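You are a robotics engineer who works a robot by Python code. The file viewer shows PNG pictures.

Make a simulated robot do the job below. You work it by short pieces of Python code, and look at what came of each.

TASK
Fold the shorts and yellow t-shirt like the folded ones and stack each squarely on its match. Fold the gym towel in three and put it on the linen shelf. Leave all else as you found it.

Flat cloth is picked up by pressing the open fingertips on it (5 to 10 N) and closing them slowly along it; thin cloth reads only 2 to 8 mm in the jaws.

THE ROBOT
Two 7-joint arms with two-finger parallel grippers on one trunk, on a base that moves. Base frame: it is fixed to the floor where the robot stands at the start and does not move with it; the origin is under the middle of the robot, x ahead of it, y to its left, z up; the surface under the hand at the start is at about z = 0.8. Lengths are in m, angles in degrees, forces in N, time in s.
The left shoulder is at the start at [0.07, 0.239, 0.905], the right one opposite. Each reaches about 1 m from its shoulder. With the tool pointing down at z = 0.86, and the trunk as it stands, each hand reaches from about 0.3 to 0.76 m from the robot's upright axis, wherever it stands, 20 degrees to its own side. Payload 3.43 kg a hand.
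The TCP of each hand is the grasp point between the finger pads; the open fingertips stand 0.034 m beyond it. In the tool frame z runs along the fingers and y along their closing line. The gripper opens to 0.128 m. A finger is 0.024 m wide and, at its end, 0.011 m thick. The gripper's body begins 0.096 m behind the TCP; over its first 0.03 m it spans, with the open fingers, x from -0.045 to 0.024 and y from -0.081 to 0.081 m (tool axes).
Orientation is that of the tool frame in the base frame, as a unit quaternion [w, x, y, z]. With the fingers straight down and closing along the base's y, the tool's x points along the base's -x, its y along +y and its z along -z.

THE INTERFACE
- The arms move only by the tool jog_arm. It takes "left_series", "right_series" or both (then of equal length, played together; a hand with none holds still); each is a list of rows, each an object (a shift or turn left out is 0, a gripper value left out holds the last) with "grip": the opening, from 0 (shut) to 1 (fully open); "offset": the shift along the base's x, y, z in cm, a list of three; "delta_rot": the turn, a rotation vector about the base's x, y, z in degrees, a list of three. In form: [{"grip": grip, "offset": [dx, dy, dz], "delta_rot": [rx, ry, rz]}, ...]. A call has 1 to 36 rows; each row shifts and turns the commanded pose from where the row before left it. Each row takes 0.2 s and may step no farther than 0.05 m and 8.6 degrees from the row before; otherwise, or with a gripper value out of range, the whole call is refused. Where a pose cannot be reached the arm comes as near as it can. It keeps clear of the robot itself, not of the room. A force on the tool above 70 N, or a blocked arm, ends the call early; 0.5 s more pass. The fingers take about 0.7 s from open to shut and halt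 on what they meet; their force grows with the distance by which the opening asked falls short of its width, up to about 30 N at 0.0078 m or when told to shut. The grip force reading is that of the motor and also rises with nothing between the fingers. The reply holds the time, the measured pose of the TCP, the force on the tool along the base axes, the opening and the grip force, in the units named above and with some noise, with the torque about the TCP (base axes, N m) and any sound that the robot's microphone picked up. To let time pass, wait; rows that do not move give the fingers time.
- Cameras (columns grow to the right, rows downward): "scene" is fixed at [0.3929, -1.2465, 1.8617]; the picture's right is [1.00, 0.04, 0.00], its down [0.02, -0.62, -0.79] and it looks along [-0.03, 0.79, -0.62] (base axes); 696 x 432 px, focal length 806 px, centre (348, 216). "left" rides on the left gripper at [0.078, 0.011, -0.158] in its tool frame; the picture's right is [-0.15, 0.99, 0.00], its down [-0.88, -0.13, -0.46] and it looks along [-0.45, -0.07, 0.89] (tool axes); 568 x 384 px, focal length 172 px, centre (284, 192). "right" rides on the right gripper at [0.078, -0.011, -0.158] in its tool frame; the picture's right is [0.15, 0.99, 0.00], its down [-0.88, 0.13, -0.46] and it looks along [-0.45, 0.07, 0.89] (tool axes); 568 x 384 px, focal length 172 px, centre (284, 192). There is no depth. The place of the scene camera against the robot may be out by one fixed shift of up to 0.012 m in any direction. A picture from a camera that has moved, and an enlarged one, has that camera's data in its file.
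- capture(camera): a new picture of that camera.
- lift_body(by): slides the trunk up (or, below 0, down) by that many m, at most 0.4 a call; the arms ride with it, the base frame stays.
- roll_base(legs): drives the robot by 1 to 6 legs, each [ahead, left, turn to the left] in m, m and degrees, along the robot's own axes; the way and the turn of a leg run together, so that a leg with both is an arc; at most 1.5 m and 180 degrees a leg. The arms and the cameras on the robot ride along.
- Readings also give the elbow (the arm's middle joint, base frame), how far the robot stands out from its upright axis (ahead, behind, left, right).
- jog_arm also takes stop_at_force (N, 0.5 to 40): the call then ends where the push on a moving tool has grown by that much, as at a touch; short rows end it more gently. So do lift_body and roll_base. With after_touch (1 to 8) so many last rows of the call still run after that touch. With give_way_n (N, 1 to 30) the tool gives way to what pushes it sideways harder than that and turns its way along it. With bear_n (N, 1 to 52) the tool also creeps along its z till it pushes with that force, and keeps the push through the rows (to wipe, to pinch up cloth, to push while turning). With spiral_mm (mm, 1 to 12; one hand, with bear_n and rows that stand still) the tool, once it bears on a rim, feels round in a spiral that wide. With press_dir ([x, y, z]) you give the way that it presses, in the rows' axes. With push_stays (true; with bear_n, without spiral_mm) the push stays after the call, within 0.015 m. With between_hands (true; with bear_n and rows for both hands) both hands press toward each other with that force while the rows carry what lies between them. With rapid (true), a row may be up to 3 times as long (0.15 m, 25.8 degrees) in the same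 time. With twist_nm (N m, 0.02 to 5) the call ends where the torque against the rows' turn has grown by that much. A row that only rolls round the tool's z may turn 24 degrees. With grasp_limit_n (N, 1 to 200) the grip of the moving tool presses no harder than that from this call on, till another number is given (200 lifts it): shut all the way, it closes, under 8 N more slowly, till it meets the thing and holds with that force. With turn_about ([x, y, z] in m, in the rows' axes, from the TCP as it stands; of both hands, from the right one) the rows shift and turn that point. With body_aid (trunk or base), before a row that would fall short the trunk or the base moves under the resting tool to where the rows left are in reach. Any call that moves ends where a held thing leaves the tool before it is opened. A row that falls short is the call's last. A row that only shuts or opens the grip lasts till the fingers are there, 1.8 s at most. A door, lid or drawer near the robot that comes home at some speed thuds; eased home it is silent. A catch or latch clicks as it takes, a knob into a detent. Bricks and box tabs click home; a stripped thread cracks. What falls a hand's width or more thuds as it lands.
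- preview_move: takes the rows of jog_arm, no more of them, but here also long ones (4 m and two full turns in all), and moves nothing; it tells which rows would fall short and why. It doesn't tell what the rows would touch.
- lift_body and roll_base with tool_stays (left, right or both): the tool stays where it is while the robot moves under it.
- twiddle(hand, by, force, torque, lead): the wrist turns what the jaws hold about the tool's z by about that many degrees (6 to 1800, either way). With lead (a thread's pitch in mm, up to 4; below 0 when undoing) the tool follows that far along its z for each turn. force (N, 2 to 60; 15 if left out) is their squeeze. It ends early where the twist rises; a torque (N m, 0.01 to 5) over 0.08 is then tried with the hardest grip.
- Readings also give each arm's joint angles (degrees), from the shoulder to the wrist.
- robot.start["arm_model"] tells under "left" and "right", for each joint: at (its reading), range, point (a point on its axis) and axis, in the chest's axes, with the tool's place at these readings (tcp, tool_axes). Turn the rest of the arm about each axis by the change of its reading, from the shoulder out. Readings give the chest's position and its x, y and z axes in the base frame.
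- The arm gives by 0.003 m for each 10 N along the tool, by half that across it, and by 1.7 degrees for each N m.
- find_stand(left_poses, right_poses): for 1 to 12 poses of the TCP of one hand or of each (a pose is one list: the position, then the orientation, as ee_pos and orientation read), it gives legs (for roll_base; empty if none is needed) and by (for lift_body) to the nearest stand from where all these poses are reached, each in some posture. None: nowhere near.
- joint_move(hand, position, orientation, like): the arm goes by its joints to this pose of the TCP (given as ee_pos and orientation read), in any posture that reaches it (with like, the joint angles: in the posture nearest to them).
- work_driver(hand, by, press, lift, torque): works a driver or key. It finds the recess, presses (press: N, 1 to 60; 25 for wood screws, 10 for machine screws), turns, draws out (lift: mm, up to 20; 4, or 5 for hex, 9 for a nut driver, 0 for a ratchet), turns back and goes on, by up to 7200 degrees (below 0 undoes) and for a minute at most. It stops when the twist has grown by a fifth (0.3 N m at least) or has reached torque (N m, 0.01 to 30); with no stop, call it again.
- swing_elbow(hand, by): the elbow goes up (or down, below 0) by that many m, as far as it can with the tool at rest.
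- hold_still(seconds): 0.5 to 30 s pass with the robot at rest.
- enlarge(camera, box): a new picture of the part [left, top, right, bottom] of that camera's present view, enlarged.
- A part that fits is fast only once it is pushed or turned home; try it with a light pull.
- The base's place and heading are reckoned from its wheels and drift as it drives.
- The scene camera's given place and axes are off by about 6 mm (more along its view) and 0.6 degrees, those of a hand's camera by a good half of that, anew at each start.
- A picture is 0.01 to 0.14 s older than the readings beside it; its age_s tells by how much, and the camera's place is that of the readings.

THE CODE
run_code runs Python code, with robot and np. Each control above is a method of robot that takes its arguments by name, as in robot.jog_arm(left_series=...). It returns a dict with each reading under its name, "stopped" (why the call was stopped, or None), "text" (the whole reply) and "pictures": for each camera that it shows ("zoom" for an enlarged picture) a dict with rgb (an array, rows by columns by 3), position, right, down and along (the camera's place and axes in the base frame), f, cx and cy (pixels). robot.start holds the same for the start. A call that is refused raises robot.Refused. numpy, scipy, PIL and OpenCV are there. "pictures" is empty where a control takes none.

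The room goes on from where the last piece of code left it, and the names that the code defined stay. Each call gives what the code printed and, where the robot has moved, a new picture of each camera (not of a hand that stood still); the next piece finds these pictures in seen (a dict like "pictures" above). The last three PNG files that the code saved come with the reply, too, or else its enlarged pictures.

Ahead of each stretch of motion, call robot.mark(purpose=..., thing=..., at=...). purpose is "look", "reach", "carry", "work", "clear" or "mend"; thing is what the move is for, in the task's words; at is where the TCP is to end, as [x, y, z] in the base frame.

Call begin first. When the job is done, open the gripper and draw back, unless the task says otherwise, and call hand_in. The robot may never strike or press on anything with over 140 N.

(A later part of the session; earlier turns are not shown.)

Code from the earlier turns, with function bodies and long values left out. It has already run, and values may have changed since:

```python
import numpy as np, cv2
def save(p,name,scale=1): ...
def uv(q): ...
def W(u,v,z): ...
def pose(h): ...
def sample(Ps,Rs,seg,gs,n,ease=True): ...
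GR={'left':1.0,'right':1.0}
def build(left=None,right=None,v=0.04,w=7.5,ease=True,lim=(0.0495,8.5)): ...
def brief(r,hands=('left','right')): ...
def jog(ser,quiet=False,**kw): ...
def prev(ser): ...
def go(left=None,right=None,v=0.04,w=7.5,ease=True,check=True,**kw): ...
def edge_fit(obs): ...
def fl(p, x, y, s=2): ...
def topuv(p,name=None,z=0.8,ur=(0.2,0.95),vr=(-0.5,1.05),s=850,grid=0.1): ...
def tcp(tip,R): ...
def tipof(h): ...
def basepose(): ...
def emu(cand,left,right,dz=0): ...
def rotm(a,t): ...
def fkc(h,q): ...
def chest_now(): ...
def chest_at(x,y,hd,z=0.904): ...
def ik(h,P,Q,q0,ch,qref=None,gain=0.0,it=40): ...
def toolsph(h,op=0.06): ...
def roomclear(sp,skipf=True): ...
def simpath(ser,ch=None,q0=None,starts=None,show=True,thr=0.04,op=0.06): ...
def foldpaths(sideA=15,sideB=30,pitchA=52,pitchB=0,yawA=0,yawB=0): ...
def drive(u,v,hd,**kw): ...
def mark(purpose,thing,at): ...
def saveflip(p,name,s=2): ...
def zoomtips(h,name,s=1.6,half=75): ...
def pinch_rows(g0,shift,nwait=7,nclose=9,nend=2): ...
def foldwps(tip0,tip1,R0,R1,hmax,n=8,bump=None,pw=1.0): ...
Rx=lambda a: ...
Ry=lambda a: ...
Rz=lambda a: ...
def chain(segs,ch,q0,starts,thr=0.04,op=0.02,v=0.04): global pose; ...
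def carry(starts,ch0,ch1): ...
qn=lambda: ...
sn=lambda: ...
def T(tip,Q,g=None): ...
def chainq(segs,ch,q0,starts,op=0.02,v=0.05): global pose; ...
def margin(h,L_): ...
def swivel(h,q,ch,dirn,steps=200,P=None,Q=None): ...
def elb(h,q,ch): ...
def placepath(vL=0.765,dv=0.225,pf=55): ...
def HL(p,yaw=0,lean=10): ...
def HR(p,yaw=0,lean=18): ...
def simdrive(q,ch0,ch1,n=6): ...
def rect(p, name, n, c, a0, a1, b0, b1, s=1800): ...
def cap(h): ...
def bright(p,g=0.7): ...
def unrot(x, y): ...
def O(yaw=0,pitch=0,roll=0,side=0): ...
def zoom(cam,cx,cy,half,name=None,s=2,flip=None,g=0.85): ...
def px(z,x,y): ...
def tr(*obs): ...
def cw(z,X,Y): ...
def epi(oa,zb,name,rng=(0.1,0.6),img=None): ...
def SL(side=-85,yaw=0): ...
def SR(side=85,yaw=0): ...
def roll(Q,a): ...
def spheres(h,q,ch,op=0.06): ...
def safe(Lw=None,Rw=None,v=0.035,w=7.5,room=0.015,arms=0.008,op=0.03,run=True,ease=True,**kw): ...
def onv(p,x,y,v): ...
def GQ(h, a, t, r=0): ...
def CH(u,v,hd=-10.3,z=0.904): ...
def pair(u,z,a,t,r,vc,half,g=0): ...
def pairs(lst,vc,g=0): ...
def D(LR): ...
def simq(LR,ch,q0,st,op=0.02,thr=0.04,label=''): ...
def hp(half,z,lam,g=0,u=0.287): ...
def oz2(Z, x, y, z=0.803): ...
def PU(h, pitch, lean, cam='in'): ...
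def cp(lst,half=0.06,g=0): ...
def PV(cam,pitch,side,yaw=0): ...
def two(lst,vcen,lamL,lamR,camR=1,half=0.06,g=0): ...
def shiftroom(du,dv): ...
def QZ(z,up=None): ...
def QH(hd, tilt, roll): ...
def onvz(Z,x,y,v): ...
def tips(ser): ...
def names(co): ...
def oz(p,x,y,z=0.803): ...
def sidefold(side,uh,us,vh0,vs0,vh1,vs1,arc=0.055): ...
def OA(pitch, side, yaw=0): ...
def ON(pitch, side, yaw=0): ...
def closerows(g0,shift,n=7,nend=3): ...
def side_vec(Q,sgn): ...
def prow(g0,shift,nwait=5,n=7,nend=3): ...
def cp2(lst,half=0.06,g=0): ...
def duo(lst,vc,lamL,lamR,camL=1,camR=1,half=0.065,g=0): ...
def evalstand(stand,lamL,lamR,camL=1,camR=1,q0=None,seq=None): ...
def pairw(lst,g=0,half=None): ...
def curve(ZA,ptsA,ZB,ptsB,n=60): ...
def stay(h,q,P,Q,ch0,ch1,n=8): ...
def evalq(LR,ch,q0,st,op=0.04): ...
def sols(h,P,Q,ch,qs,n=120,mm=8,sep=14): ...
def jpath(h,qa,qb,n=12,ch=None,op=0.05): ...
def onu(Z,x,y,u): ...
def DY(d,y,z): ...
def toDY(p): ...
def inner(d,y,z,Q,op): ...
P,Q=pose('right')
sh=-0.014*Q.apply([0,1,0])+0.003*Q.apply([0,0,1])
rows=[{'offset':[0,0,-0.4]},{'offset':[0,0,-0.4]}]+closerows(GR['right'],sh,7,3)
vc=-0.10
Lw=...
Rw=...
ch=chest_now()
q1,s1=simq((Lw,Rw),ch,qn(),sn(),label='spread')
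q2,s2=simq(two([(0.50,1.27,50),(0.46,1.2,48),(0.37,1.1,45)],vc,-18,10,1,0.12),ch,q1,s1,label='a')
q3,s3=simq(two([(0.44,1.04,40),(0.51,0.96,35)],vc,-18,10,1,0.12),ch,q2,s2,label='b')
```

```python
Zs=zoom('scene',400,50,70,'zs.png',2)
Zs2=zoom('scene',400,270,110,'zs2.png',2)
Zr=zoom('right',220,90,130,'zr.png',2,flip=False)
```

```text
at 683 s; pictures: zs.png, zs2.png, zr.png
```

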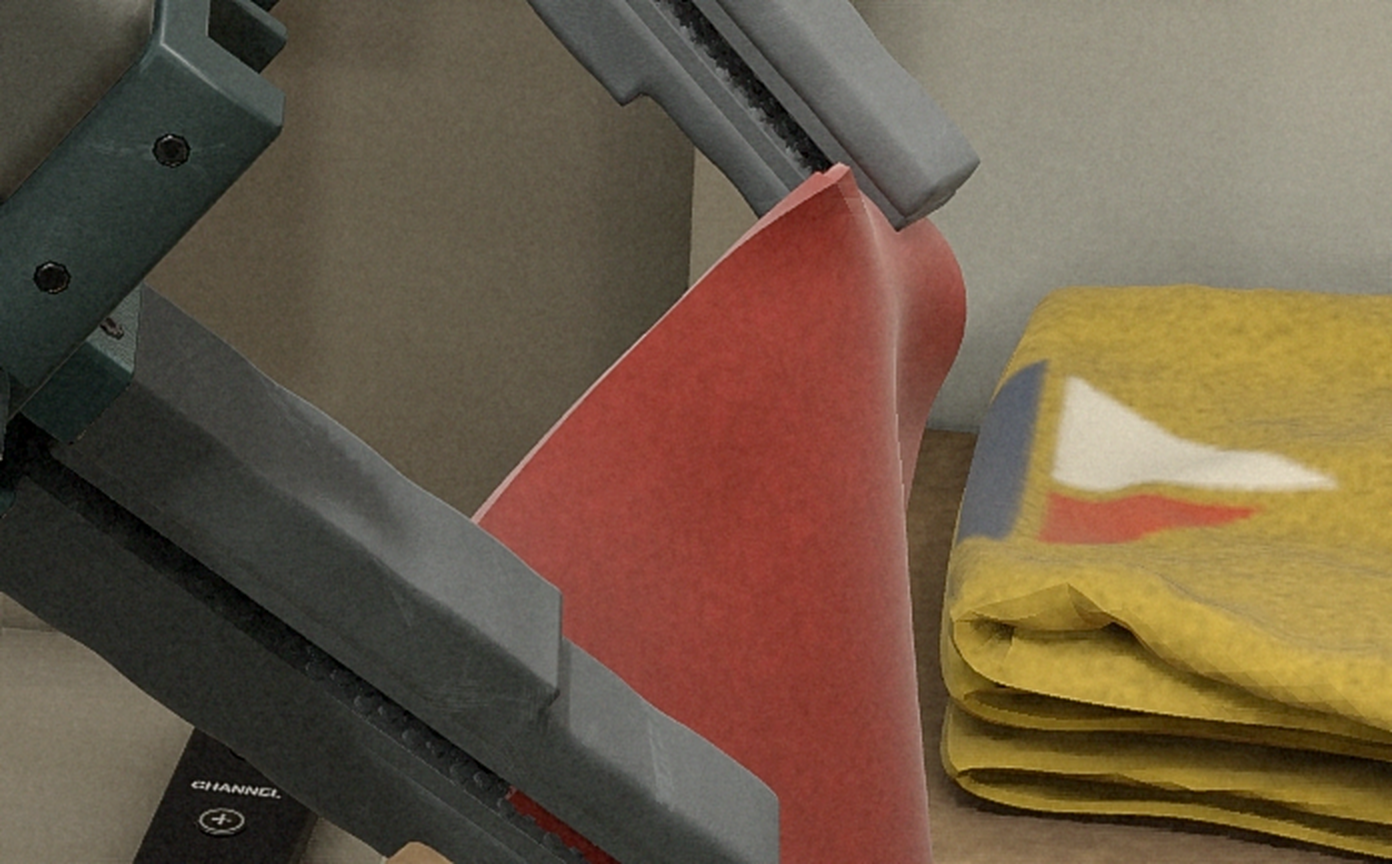

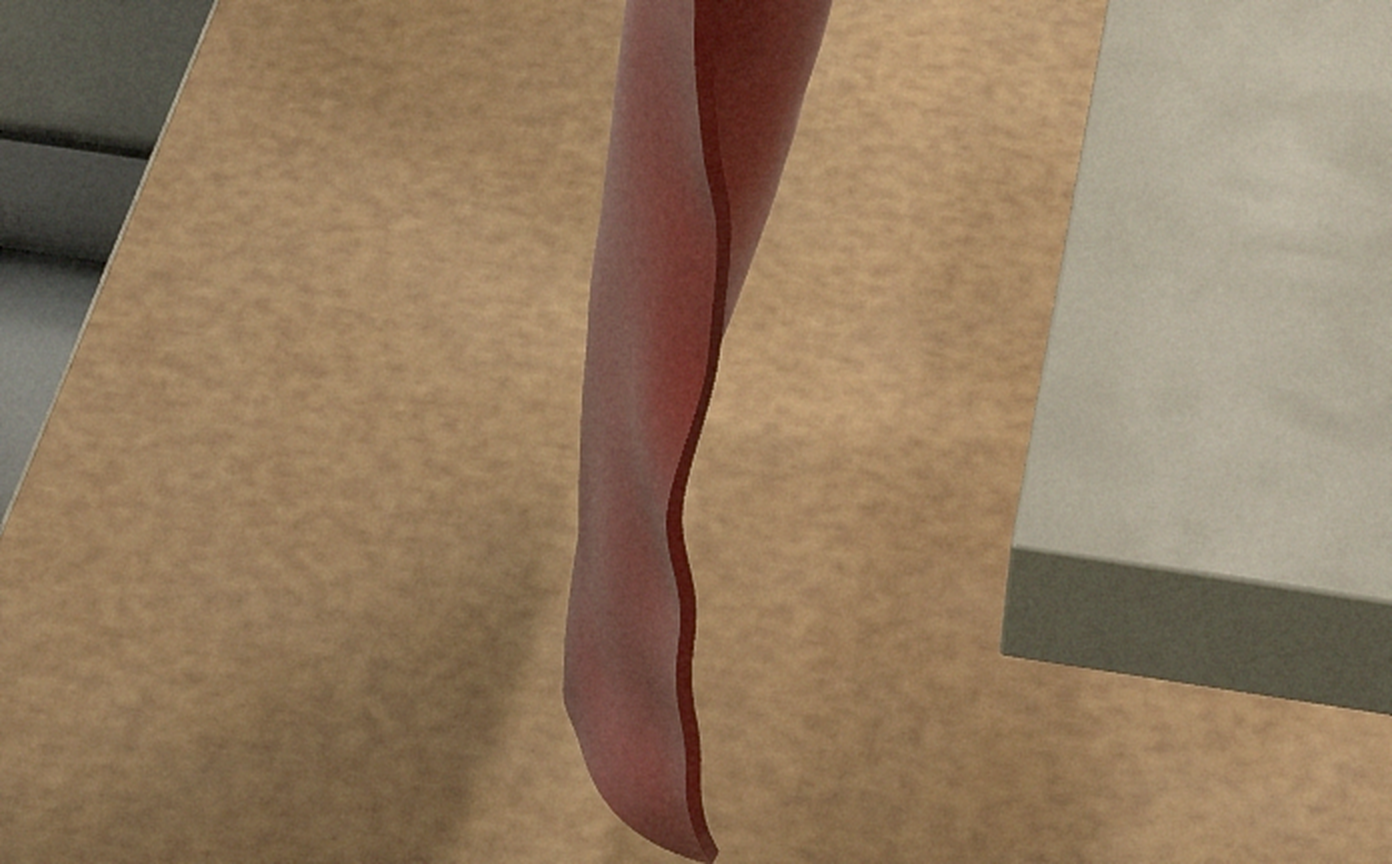

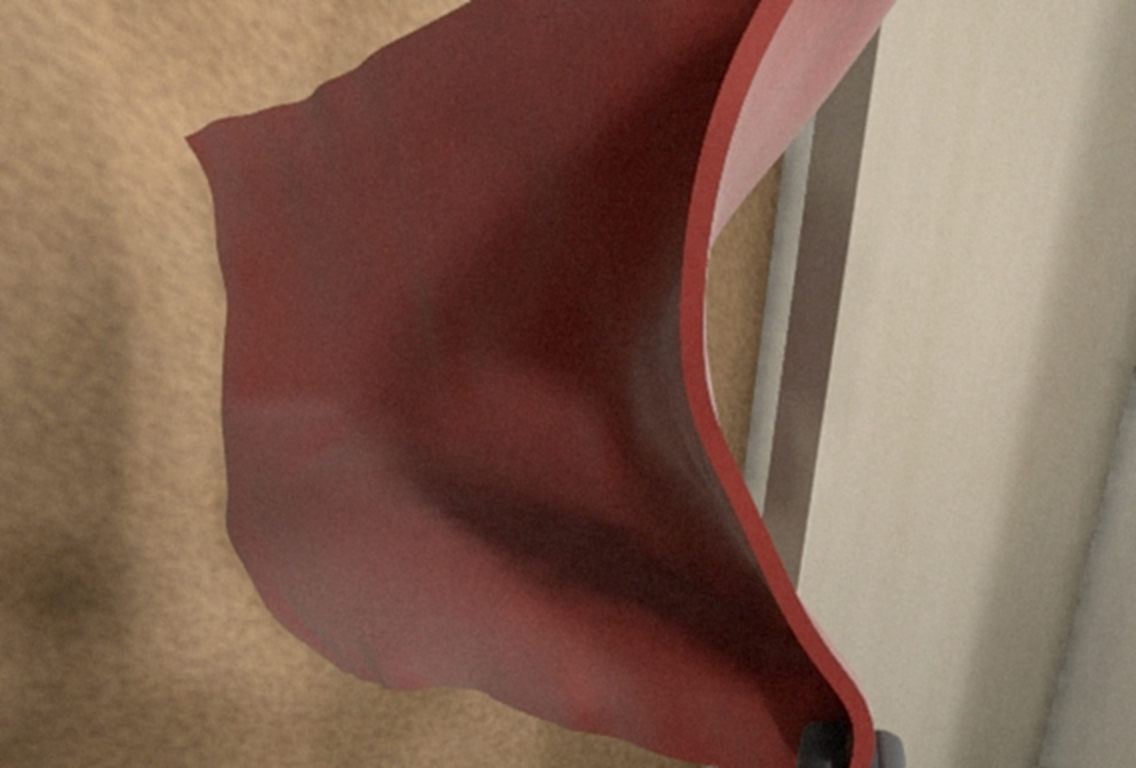

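```python
Zl=zoom('left',170,150,80,'zl.png',2,flip=False)
Lf=dict(cap('left'));Lf['flip']=False;Lf['s']=2
print('left bottom',tr((Zr,187,137),(Lf,273,249)))
print('right bottom',tr((Zr,385,688),(Zs2,712,860)))
print('sag', [onvz(Zr,690,320,v) for v in(-0.14,-0.12,-0.10)])
Lw=[T(W(0.49,vc+0.121,1.30),PV(1,45,-20,0),0)];Rw=[T(W(0.49,vc-0.121,1.30),PV(1,45,5,0),0)]
mark('work','gym towel',W(0.49,vc,1.30))
r=safe(Lw,Rw,v=0.012,w=3)
Zs=zoom('scene',420,190,170,'zs.png',2)
save(bright(cap('right'),0.85),'r.png',2)
```

```text
left bottom (array([0.451, 0.007, 0.857]), array([0.004, 0.004]))
right bottom (array([ 0.504, -0.263,  0.915]), array([0.005, 0.005]))
sag [array([ 0.369, -0.14 ,  1.354]), array([ 0.415, -0.12 ,  1.297]), array([ 0.461, -0.1  ,  1.241])]
clear: {} arms 0.154 0 ikerr {'left': np.float64(0.0), 'right': np.float64(0.0)}
  end q left [ 137.   27. -101.   64.  -67.   71.  122.]
  end q right [135.  17. -94.  61. -84.  84. -47.]
rows 4 margins {'left': (30, 1), 'right': (31, 6)}
t 684.2 stopped: None
  left [0.465, -0.0512, 1.323] uv [0.467 0.033 1.323] F [0.6, -0.1, 0.1] open 0.0035 gf 30.1 elb [0.123, 0.268, 1.305] q [137.9, 27.4, -100.4, 64.3, -66.9, 71.4, 122.5]
  right [0.4187, -0.3031, 1.3242] uv [ 0.466 -0.223  1.324] F [1.0, -0.9, -1.2] open 0.0032 gf 25.8 elb [0.015, -0.465, 1.315] q [135.7, 16.8, -93.3, 60.8, -84.3, 83.9, -46.2]
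   left joints allow a turn about the tool's z of [290.0, -50.0];   right joints allow a turn about the tool's z of [220.0, -120.0];   trunk travel left (down, up) [-0.496, 0.444];   robot x, y, heading [-0.2822, -0.0748, -10.3];   chest position [-0.2798, -0.0731, 1.0154];   stops so far 1;
at 685 s; pictures: scene, right, left, zl.png, zs.png, r.png
```

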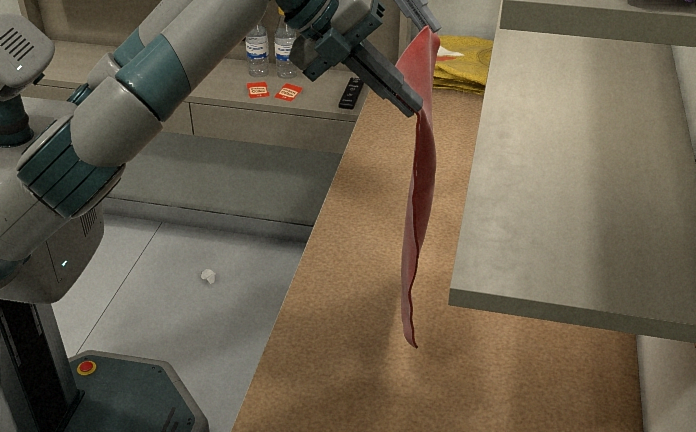

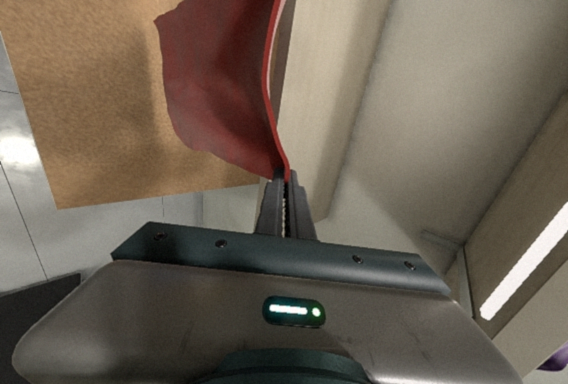

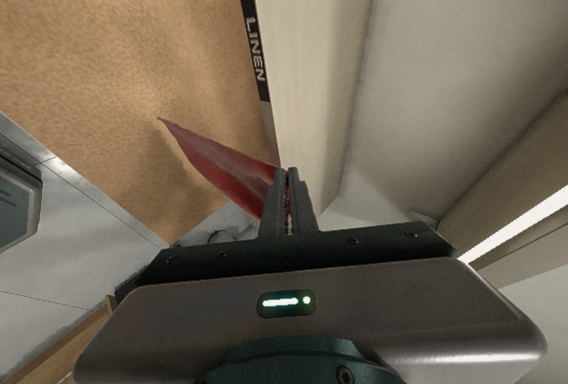

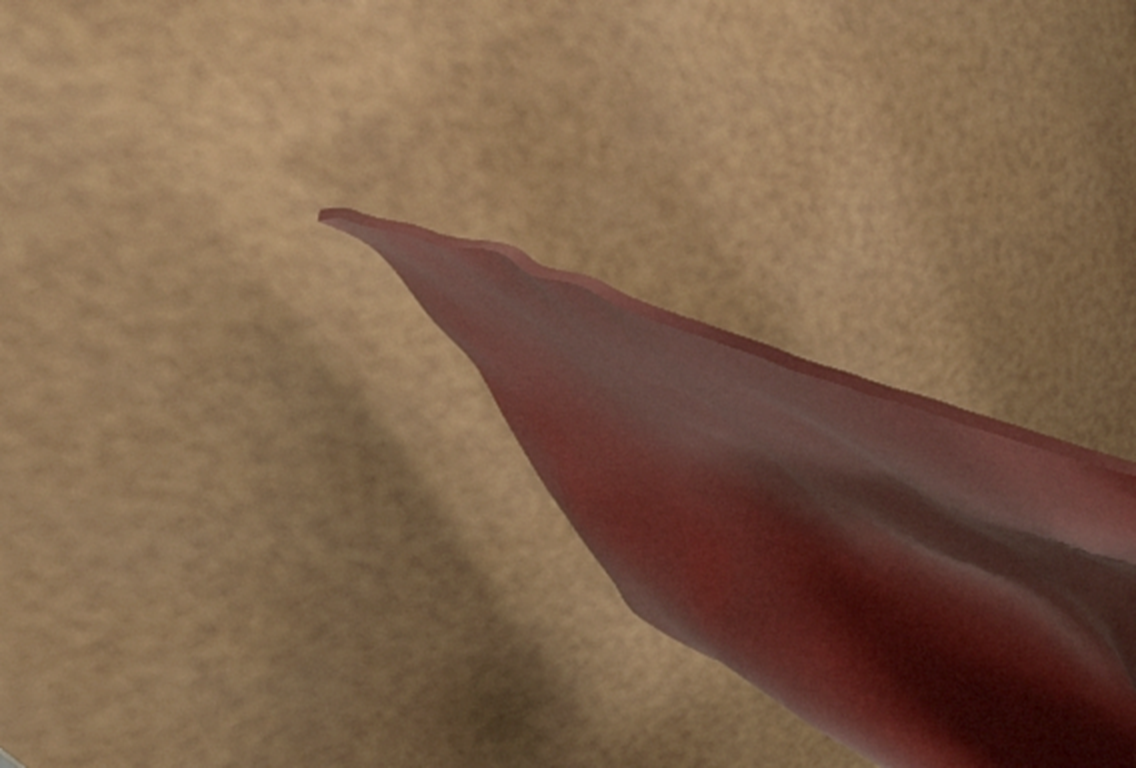

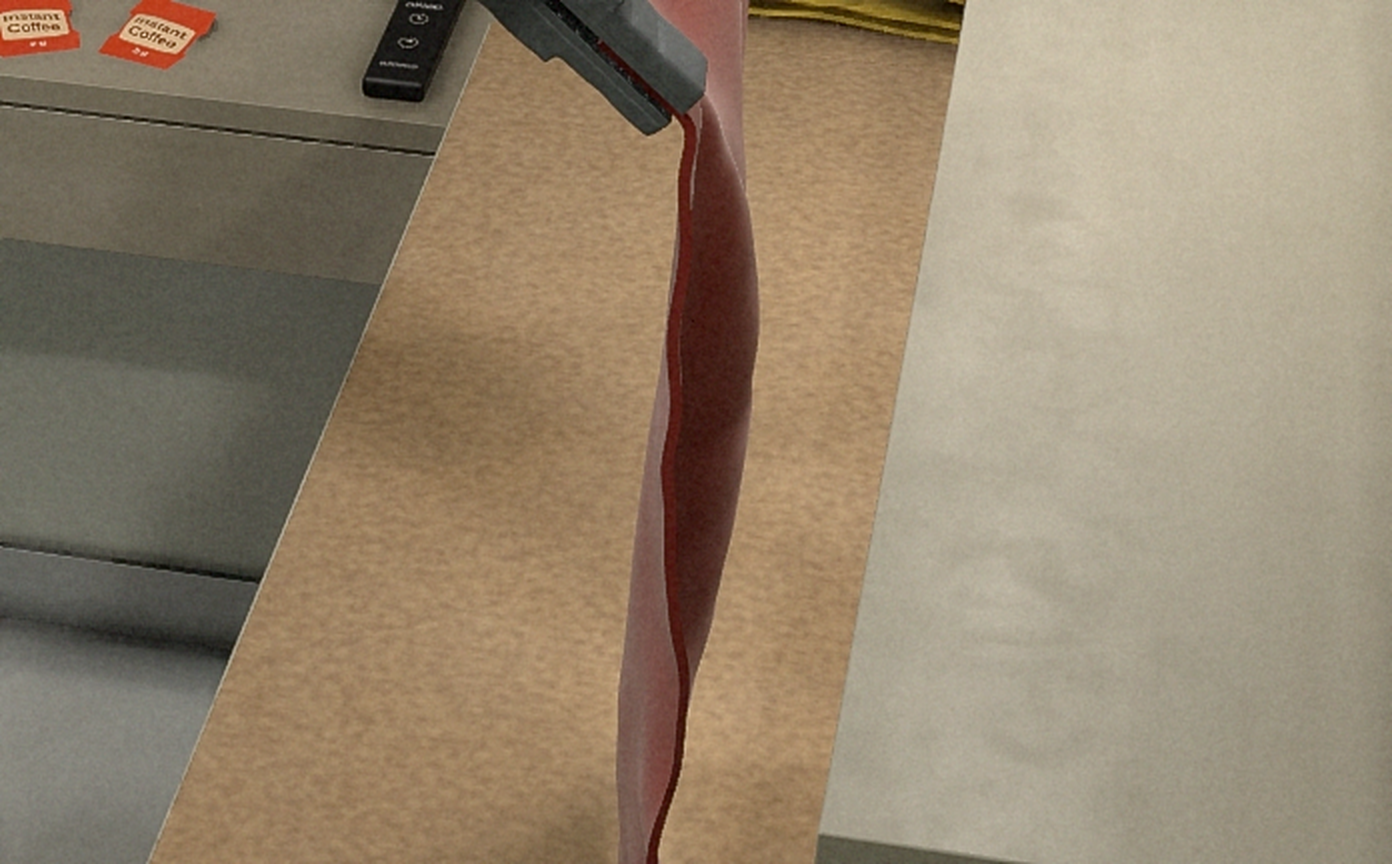

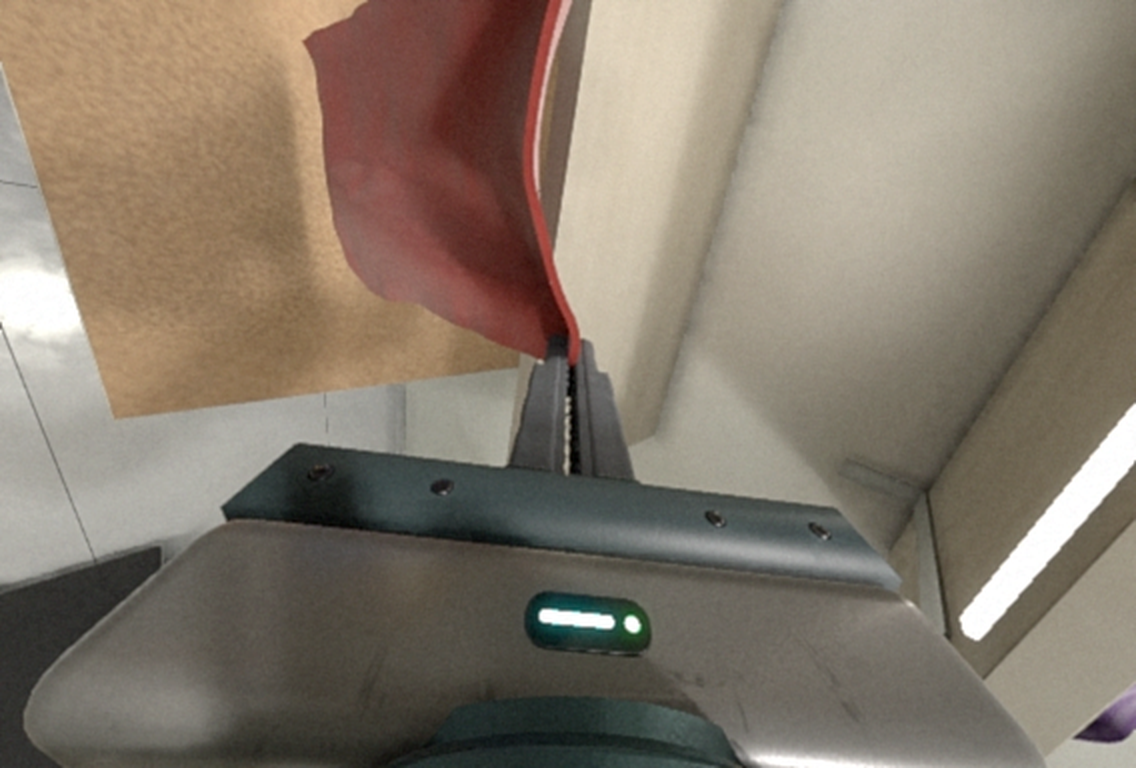

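```python
Zs=zoom('scene',412,320,50,'zs.png',2)
Zr=zoom('right',180,90,120,'zr.png',2,flip=False)
Zl=zoom('left',200,160,90,'zl.png',2,flip=False)
```

```text
at 686 s; pictures: zs.png, zr.png, zl.png
```

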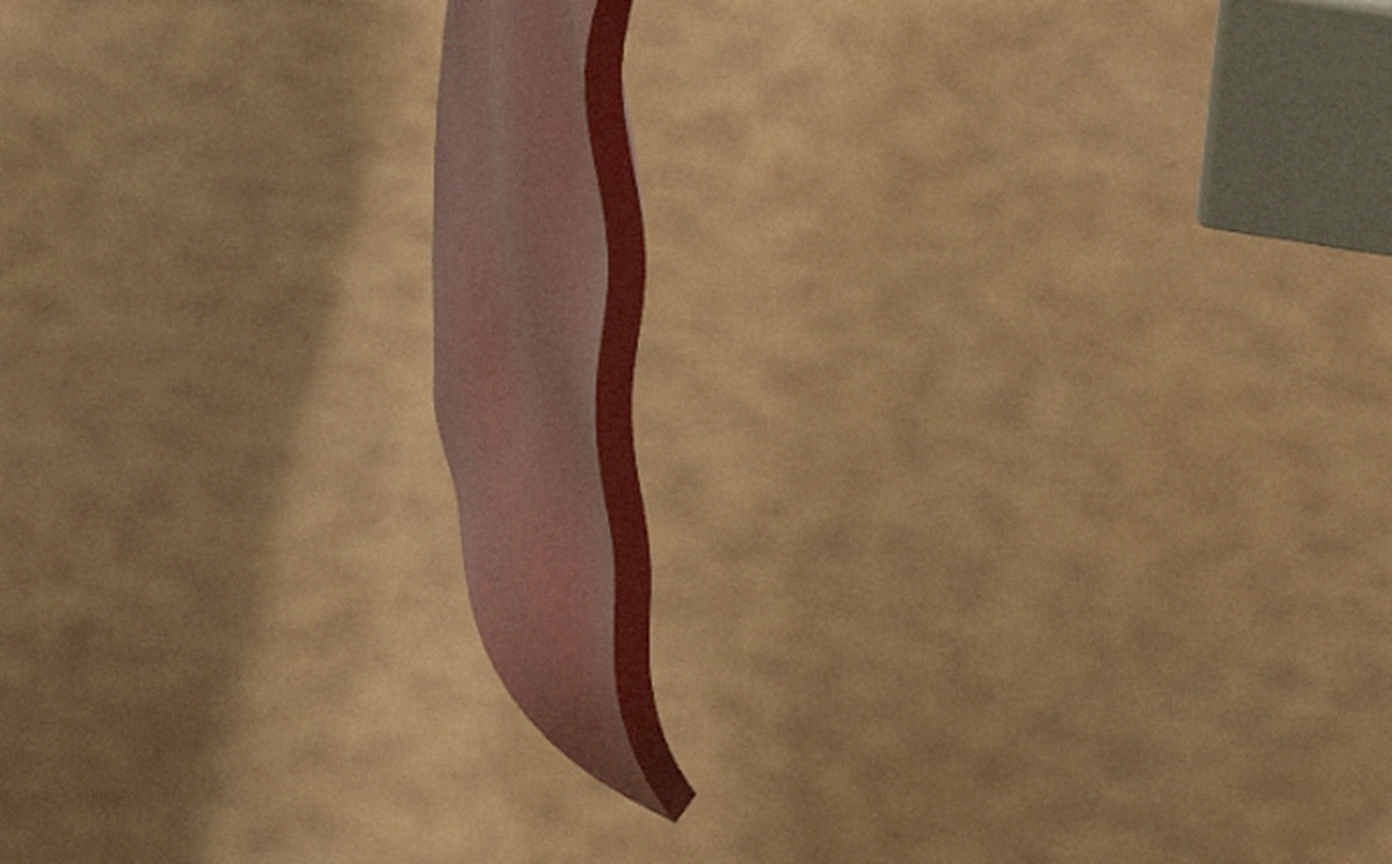

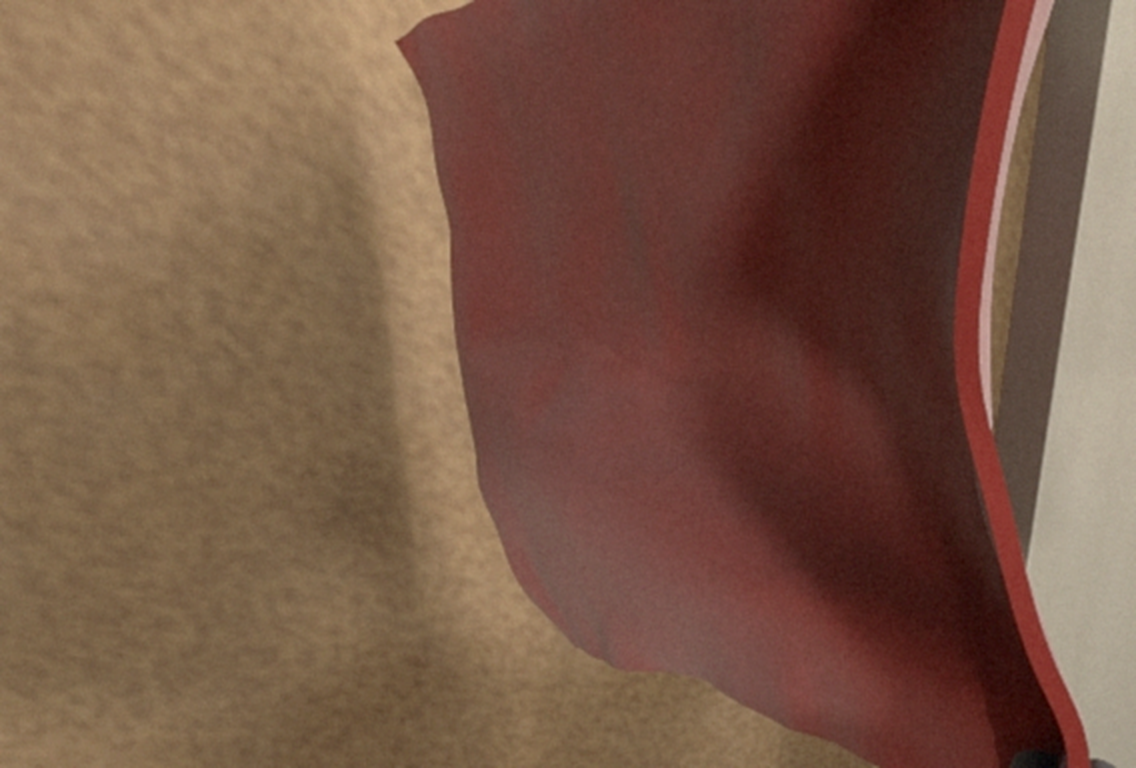

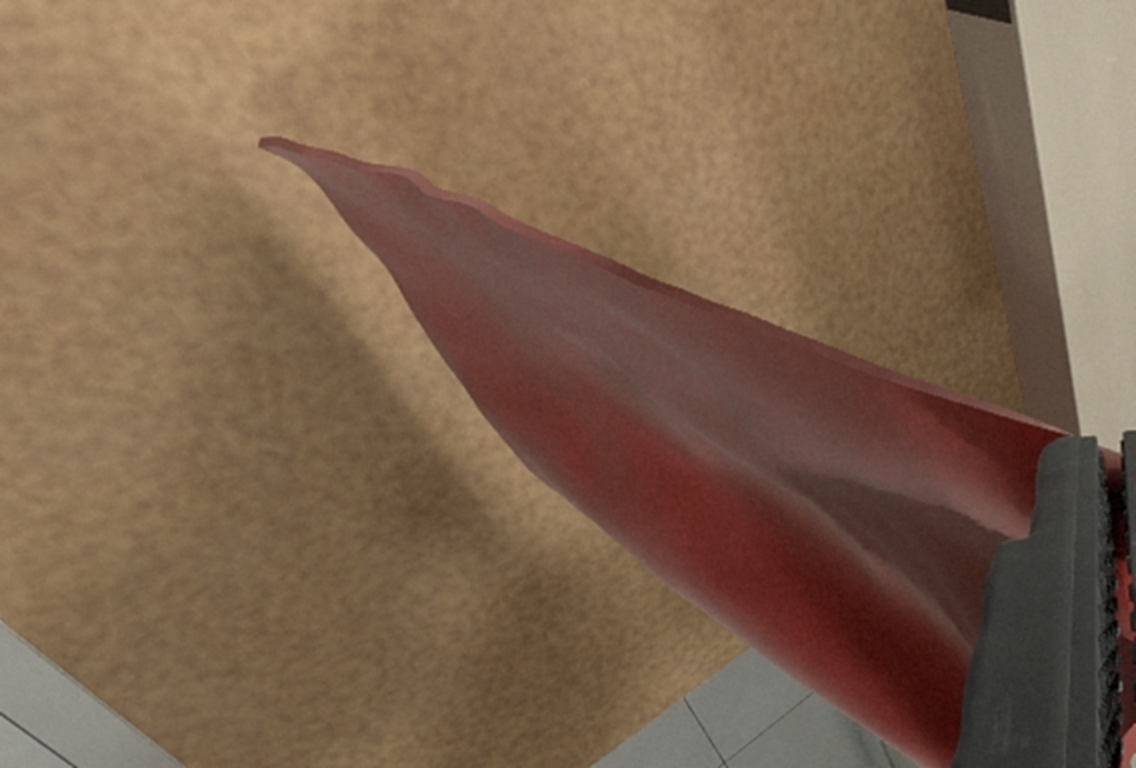

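```python
print('left bottom',tr((Zr,396,42),(Zl,260,146)))
for v in(-0.22,-0.235,-0.25,-0.265): print(onvz(Zs,685,808,v))
# shadows and edge
for z in(0.83,0.85,0.87): print(z,oz2(Zr,396,42,z).round(3),oz2(Zr,452,300,z).round(3),oz2(Zr,485,505,z).round(3),oz2(Zr,615,668,z).round(3))
```

```text
left bottom (array([0.461, 0.005, 0.854]), array([0.001, 0.001]))
[ 0.51  -0.22   0.847]
[ 0.511 -0.235  0.863]
[ 0.513 -0.25   0.88 ]
[ 0.514 -0.265  0.896]
0.83 [0.465 0.012 0.83 ] [ 0.476 -0.09   0.83 ] [ 0.48 -0.19  0.83] [ 0.546 -0.285  0.83 ]
0.85 [0.461 0.007 0.85 ] [ 0.471 -0.092  0.85 ] [ 0.476 -0.189  0.85 ] [ 0.539 -0.281  0.85 ]
0.87 [0.457 0.001 0.87 ] [ 0.467 -0.095  0.87 ] [ 0.471 -0.188  0.87 ] [ 0.532 -0.277  0.87 ]
at 686 s; pictures: none, as the robot has not moved
```

```python
Zs2=zoom('scene',415,240,190,'zs.png',2)
Zr2=zoom('right',205,125,50,'zr.png',2,flip=False)
curve(Zs,[(470,560),(490,660),(540,735),(610,788),(675,820),(635,700),(630,560),(615,400),(625,250),(605,60)],Zr,[(460,350),(480,490),(520,585),(575,645),(615,668),(690,673),(790,725),(880,768)],n=100)
```

```text
(470, 560) [479. 482.] (array([ 0.476, -0.178,  0.84 ]), array([0., 0.]))
(490, 660) [480. 489.] (array([ 0.48 , -0.182,  0.827]), array([0., 0.]))
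(540, 735) [476. 462.] (array([ 0.485, -0.168,  0.8  ]), array([0., 0.]))
(610, 788) [470. 423.] (array([ 0.492, -0.147,  0.769]), array([0., 0.]))
(675, 820) [464. 376.] (array([ 0.498, -0.12 ,  0.736]), array([0., 0.]))
(635, 700) [593. 655.] (array([ 0.508, -0.262,  0.909]), array([0., 0.]))
(630, 560) [462. 363.] (array([ 0.489, -0.115,  0.779]), array([0., 0.]))
(615, 400) [610. 665.] (array([ 0.502, -0.258,  0.953]), array([0., 0.]))
(625, 250) [623. 669.] (array([ 0.502, -0.255,  0.974]), array([0.001, 0.001]))
(605, 60) [636. 669.] (array([ 0.498, -0.251,  0.998]), array([0., 0.]))
at 686 s; pictures: zs.png, zr.png
```

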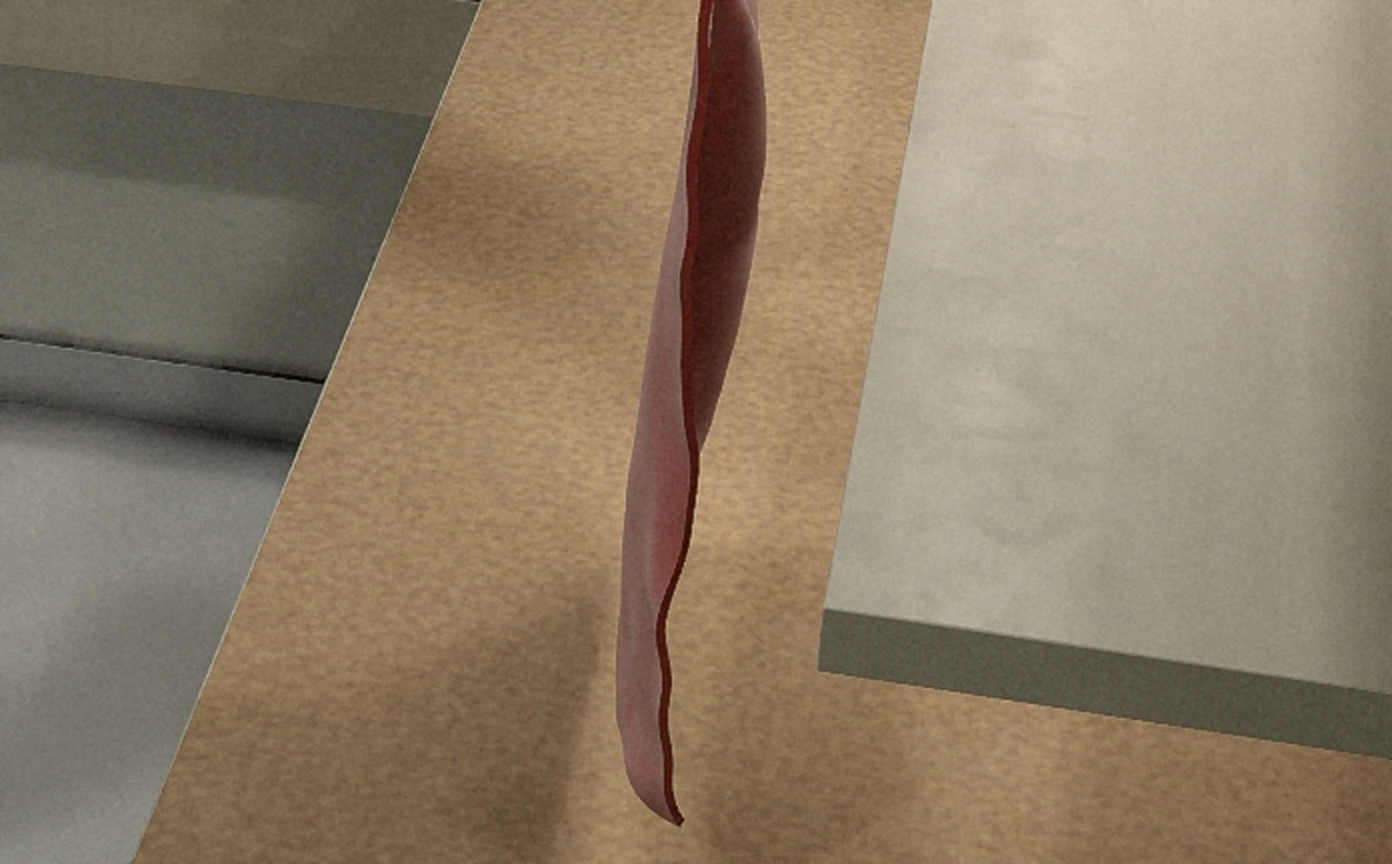

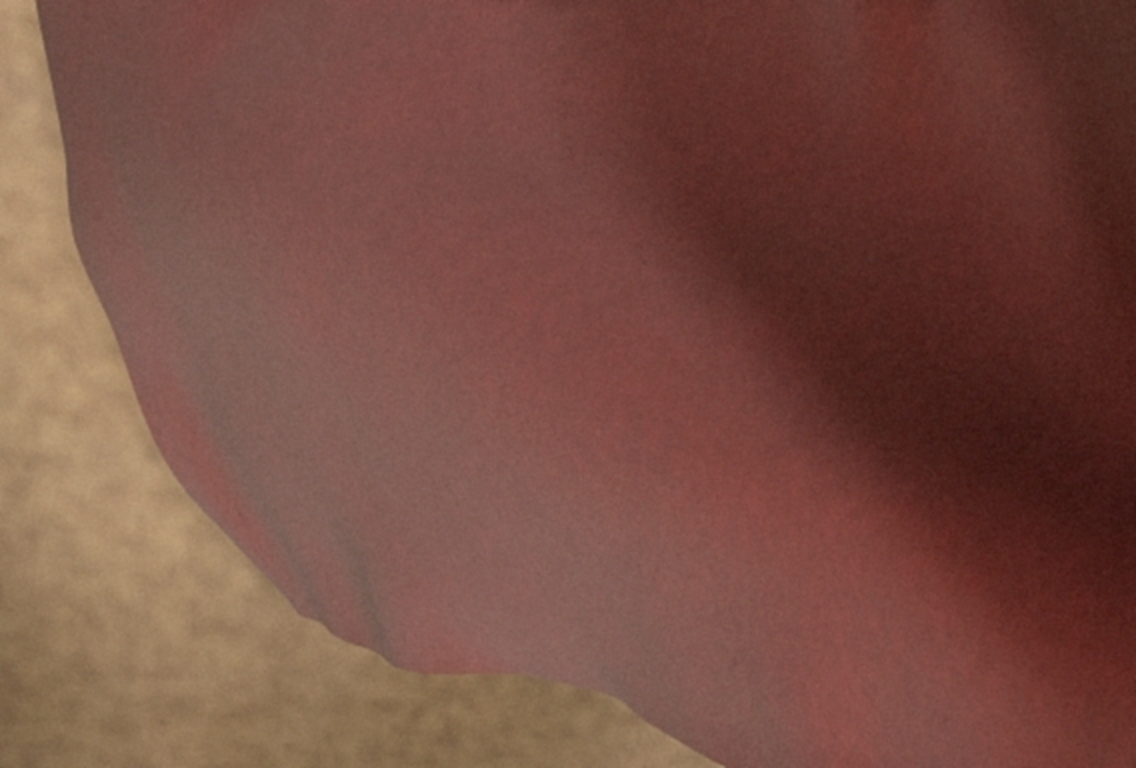

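```python
HALF=0.1245
def hands(lst,half=None,g=0,lamL=-24,lamR=5,dl=0.017):
    half=HALF if half is None else half;L=[];R=[]
    for (u,h,p,phi) in lst:
        a=np.radians(phi)
        L.append(T(W(u-dl*np.sin(a),vc+half,0.8+h+dl*np.cos(a)),PV(1,p,lamL),g));R.append(T(W(u,vc-half,0.8+h),PV(1,p,lamR),g))
    return L,R
LR=hands([(0.525,0.465,42,0),(0.515,0.425,40,0),(0.46,0.385,38,0),(0.41,0.355,36,3),(0.375,0.325,35,3)])
mark('work','gym towel',W(0.375,vc,1.125))
r=safe(*LR,v=0.018,w=4)
Zs=zoom('scene',380,280,150,'zs.png',2)
topuv(cap('right'),'tr.png',0.803,(0.25,0.65),(-0.35,0.15),1600,0.05)
topuv(cap('left'),'tl.png',0.803,(0.25,0.65),(-0.35,0.15),1600,0.05)
```

```text
clear: {} arms 0.164 0 ikerr {'left': np.float64(0.0), 'right': np.float64(0.0)}
  end q left [ 136.   44. -103.  101.  -68.   64.  142.]
  end q right [132.  31. -95. 101. -83.  82. -21.]
rows 16 margins {'left': (30, 7), 'right': (32, 6)}
t 690.0 stopped: None
  left [0.3578, -0.0265, 1.167] uv [0.357 0.038 1.167] F [0.6, 0.3, -0.1] open 0.0035 gf 30.1 elb [0.104, 0.38, 1.251] q [137.0, 44.2, -103.3, 101.7, -68.2, 64.2, 141.7]
  right [0.309, -0.2878, 1.1531] uv [ 0.355 -0.228  1.153] F [1.9, -1.2, -1.6] open 0.0032 gf 25.5 elb [-0.014, -0.559, 1.277] q [133.2, 30.6, -96.2, 100.9, -81.8, 82.0, -20.5]
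   left joints allow a turn about the tool's z of [320.0, -30.0];   right joints allow a turn about the tool's z of [210.0, -150.0];   trunk travel left (down, up) [-0.496, 0.444];   robot x, y, heading [-0.2822, -0.0748, -10.3];   chest position [-0.2801, -0.0729, 1.0157];   stops so far 1;
at 691 s; pictures: scene, right, left, zs.png, tr.png, tl.png
```

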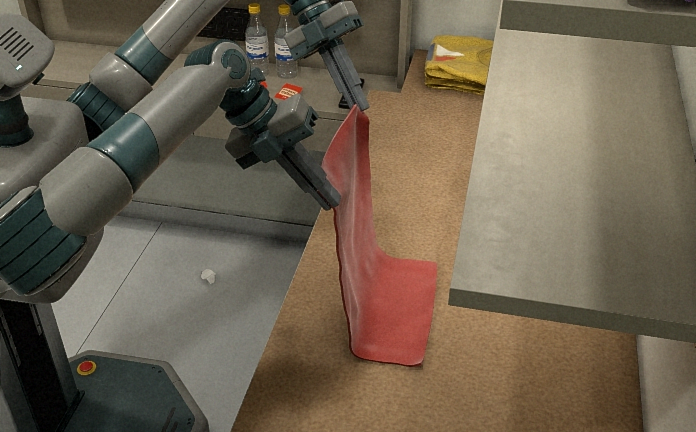

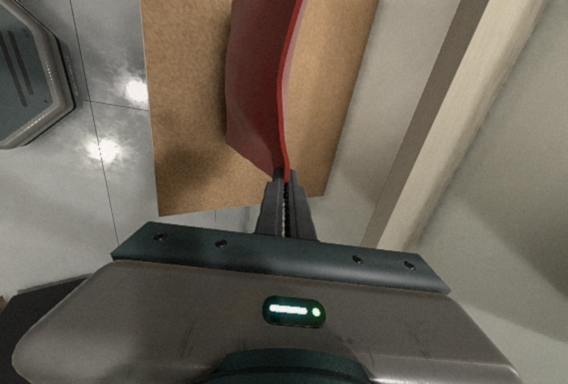

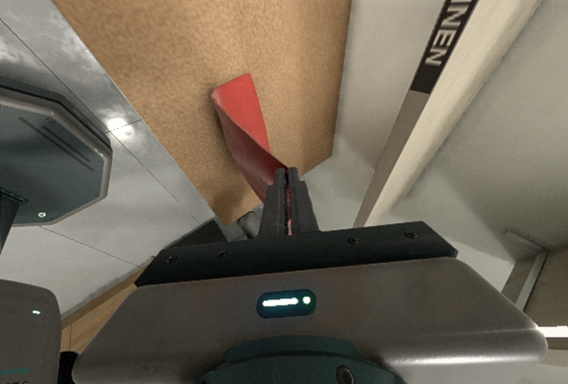

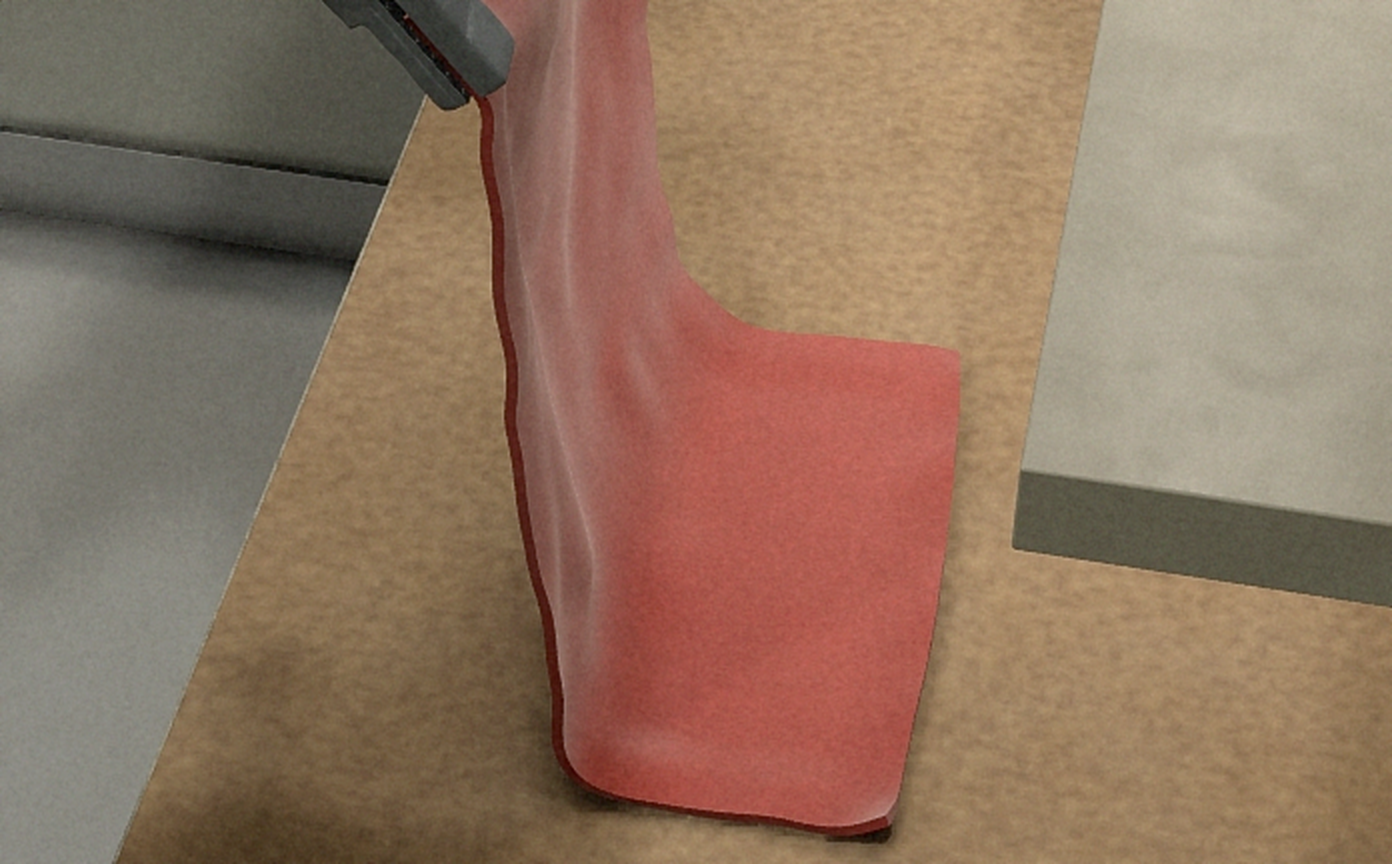

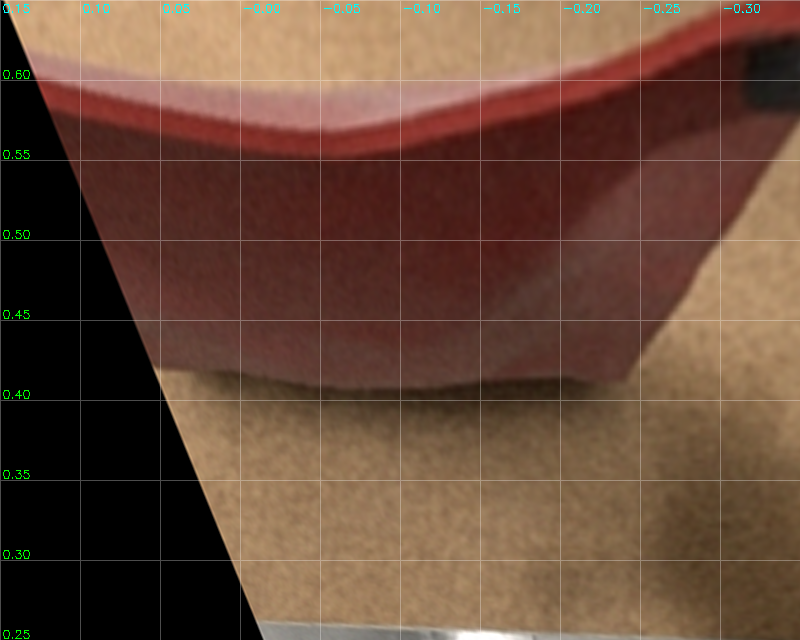

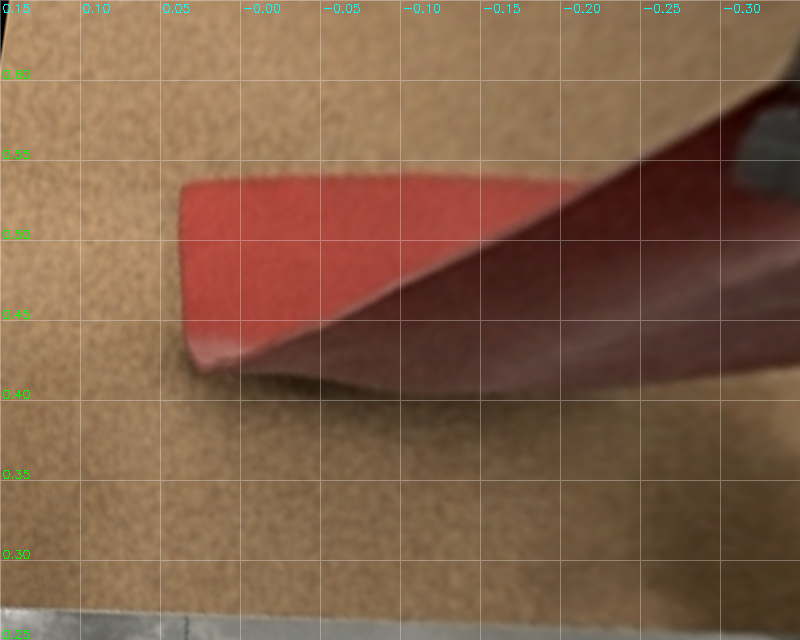

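```python
pts=[(480,97),(488,120),(488,160),(498,230),(500,300),(512,370),(512,420),(522,500),(535,575),(550,625),(558,710),(560,750),(572,780),(600,798),(660,808),(760,817),(840,830),(888,823)]
prof=np.array([onvz(Zs,x,y,-0.238) for x,y in pts]);print(prof[:,[0,2]].round(3).tolist())
print('len',np.linalg.norm(np.diff(prof,axis=0),axis=1).sum(),'tip',uv(tipof('right')))
print('far corners',oz2(Zs,960,352,0.804),oz2(Zs,890,818,0.81),oz2(Zs,760,328,0.804),oz2(Zs,700,806,0.804))

from scipy.optimize import minimize
def relax(X,hand,ang,c,ds,th=0.0045,stick=None,mu=0.7):
    # quasi-static strip; unit weight per length; B=c^3
    N=len(X);B=c**3;k=4e3*1.0;kc=3e3
    I,J=np.triu_indices(N,4)
    X0=X.copy()
    def E(x):
        P=x.reshape(N,2);g=np.zeros_like(P)
        D=np.diff(P,axis=0);l=np.linalg.norm(D,axis=1);t=D/l[:,None]
        e=0.5*k*np.sum((l-ds)**2);f=(k*(l-ds))[:,None]*t;g[1:]+=f;g[:-1]-=f
        a=np.arctan2(t[:-1,0]*t[1:,1]-t[:-1,1]*t[1:,0],(t[:-1]*t[1:]).sum(1))
        e+=0.5*B/ds*np.sum(a**2);n=np.c_[-t[:,1],t[:,0]]/l[:,None];m=(B/ds*a)[:,None]
        g[2:]+=m*n[1:];g[1:-1]-=m*(n[1:]+n[:-1]);g[:-2]+=m*n[:-1]
        e+=ds*P[:,1].sum();g[:,1]+=ds
        pen=np.minimum(P[:,1]-th/2,0);e+=0.5*300*np.sum(pen**2);g[:,1]+=300*pen
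        d=P[I]-P[J];r=np.linalg.norm(d,axis=1);s=r<th*1.15
        if s.any():
            q=(r[s]-th*1.15);e+=0.5*300*np.sum(q**2);f=(300*q/r[s])[:,None]*d[s];np.add.at(g,I[s],f);np.add.at(g,J[s],-f)
        if stick is not None:
            dx=P[:,0]-X0[:,0];sm=np.sqrt(dx**2+1e-8);e+=np.sum(mu*ds*stick*sm);g[:,0]+=mu*ds*stick*dx/sm
        h2=hand+ds*np.array([np.sin(ang),-np.cos(ang)])
        e+=0.5*k*np.sum((P[-1]-hand)**2)+0.5*3*np.sum((P[-2]-h2)**2);g[-1]+=k*(P[-1]-hand);g[-2]+=3*(P[-2]-h2)
        return e*1e3,g.ravel()*1e3
    r=minimize(E,X.ravel(),jac=True,method='L-BFGS-B',options={'maxiter':4000,'maxcor':30,'ftol':1e-14,'gtol':1e-6})
    return r.x.reshape(N,2)
def resample(P,N):
    t=np.r_[0,np.cumsum(np.linalg.norm(np.diff(P,axis=0),axis=1))];tt=np.linspace(0,t[-1],N);return np.c_[np.interp(tt,t,P[:,0]),np.interp(tt,t,P[:,1])],t[-1]
```

```text
[[0.382, 1.136], [0.385, 1.127], [0.384, 1.11], [0.388, 1.082], [0.388, 1.052], [0.392, 1.021], [0.392, 0.999], [0.395, 0.962], [0.4, 0.926], [0.405, 0.903], [0.408, 0.859], [0.409, 0.838], [0.413, 0.823], [0.424, 0.816], [0.447, 0.816], [0.484, 0.821], [0.513, 0.821], [0.531, 0.829]]
len 0.4363636756981793 tip [ 0.375 -0.225  1.125]
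far corners [0.52  0.052 0.804] [ 0.53  -0.219  0.81 ] [0.434 0.049 0.804] [ 0.459 -0.223  0.804]
at 691 s; pictures: none, as the robot has not moved
```

```python
import time
from PIL import Image,ImageDraw
P0=prof[::-1][:,[0,2]].copy();P0[:,1]-=0.812;P0[:3,1]=0.003;P0[:,0]-=0.004
N=74;X0_,Ltot=resample(P0,N);ds=0.436/(N-1)
def contact(X,th=0.0045):
    w=(X[:,1]<th/2+0.0008).astype(float)
    d=np.linalg.norm(X[:,None]-X[None],axis=2);ii=np.abs(np.arange(len(X))[:,None]-np.arange(len(X))[None])>6
    w=np.maximum(w,((d<th*1.3)&ii).any(1));return w*2
def draw(Xs,name,ur=(0.3,0.6),zr=(-0.01,0.36),s=2200):
    im=Image.new('RGB',(int((ur[1]-ur[0])*s),int((zr[1]-zr[0])*s)),'white');d=ImageDraw.Draw(im)
    for u in np.arange(0.3,0.6,0.05): d.line([((u-ur[0])*s,0),((u-ur[0])*s,im.size[1])],fill=(220,220,220));d.text(((u-ur[0])*s,0),f'{u:.2f}',fill='black')
    cols=['red','blue','green','orange','purple','black','brown','cyan']
    for i,X in enumerate(Xs): d.line([((x-ur[0])*s,(zr[1]-z)*s) for x,z in X],fill=cols[i%8],width=2)
    im.save(name)
t0=time.time();Xs=[P0]
for c in(0.013,0.018,0.025):
    X=relax(X0_,np.array([0.375,0.325]),np.radians(35),c,ds,stick=contact(X0_)*3);Xs.append(X);print(c,X[0],time.time()-t0)
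draw(Xs,'e.png')
```

```text
0.013 [0.527 0.002] 0.6367557048797607
0.018 [0.527 0.002] 1.1169109344482422
0.025 [0.527 0.002] 1.6351211071014404
at 691 s; pictures: e.png
```

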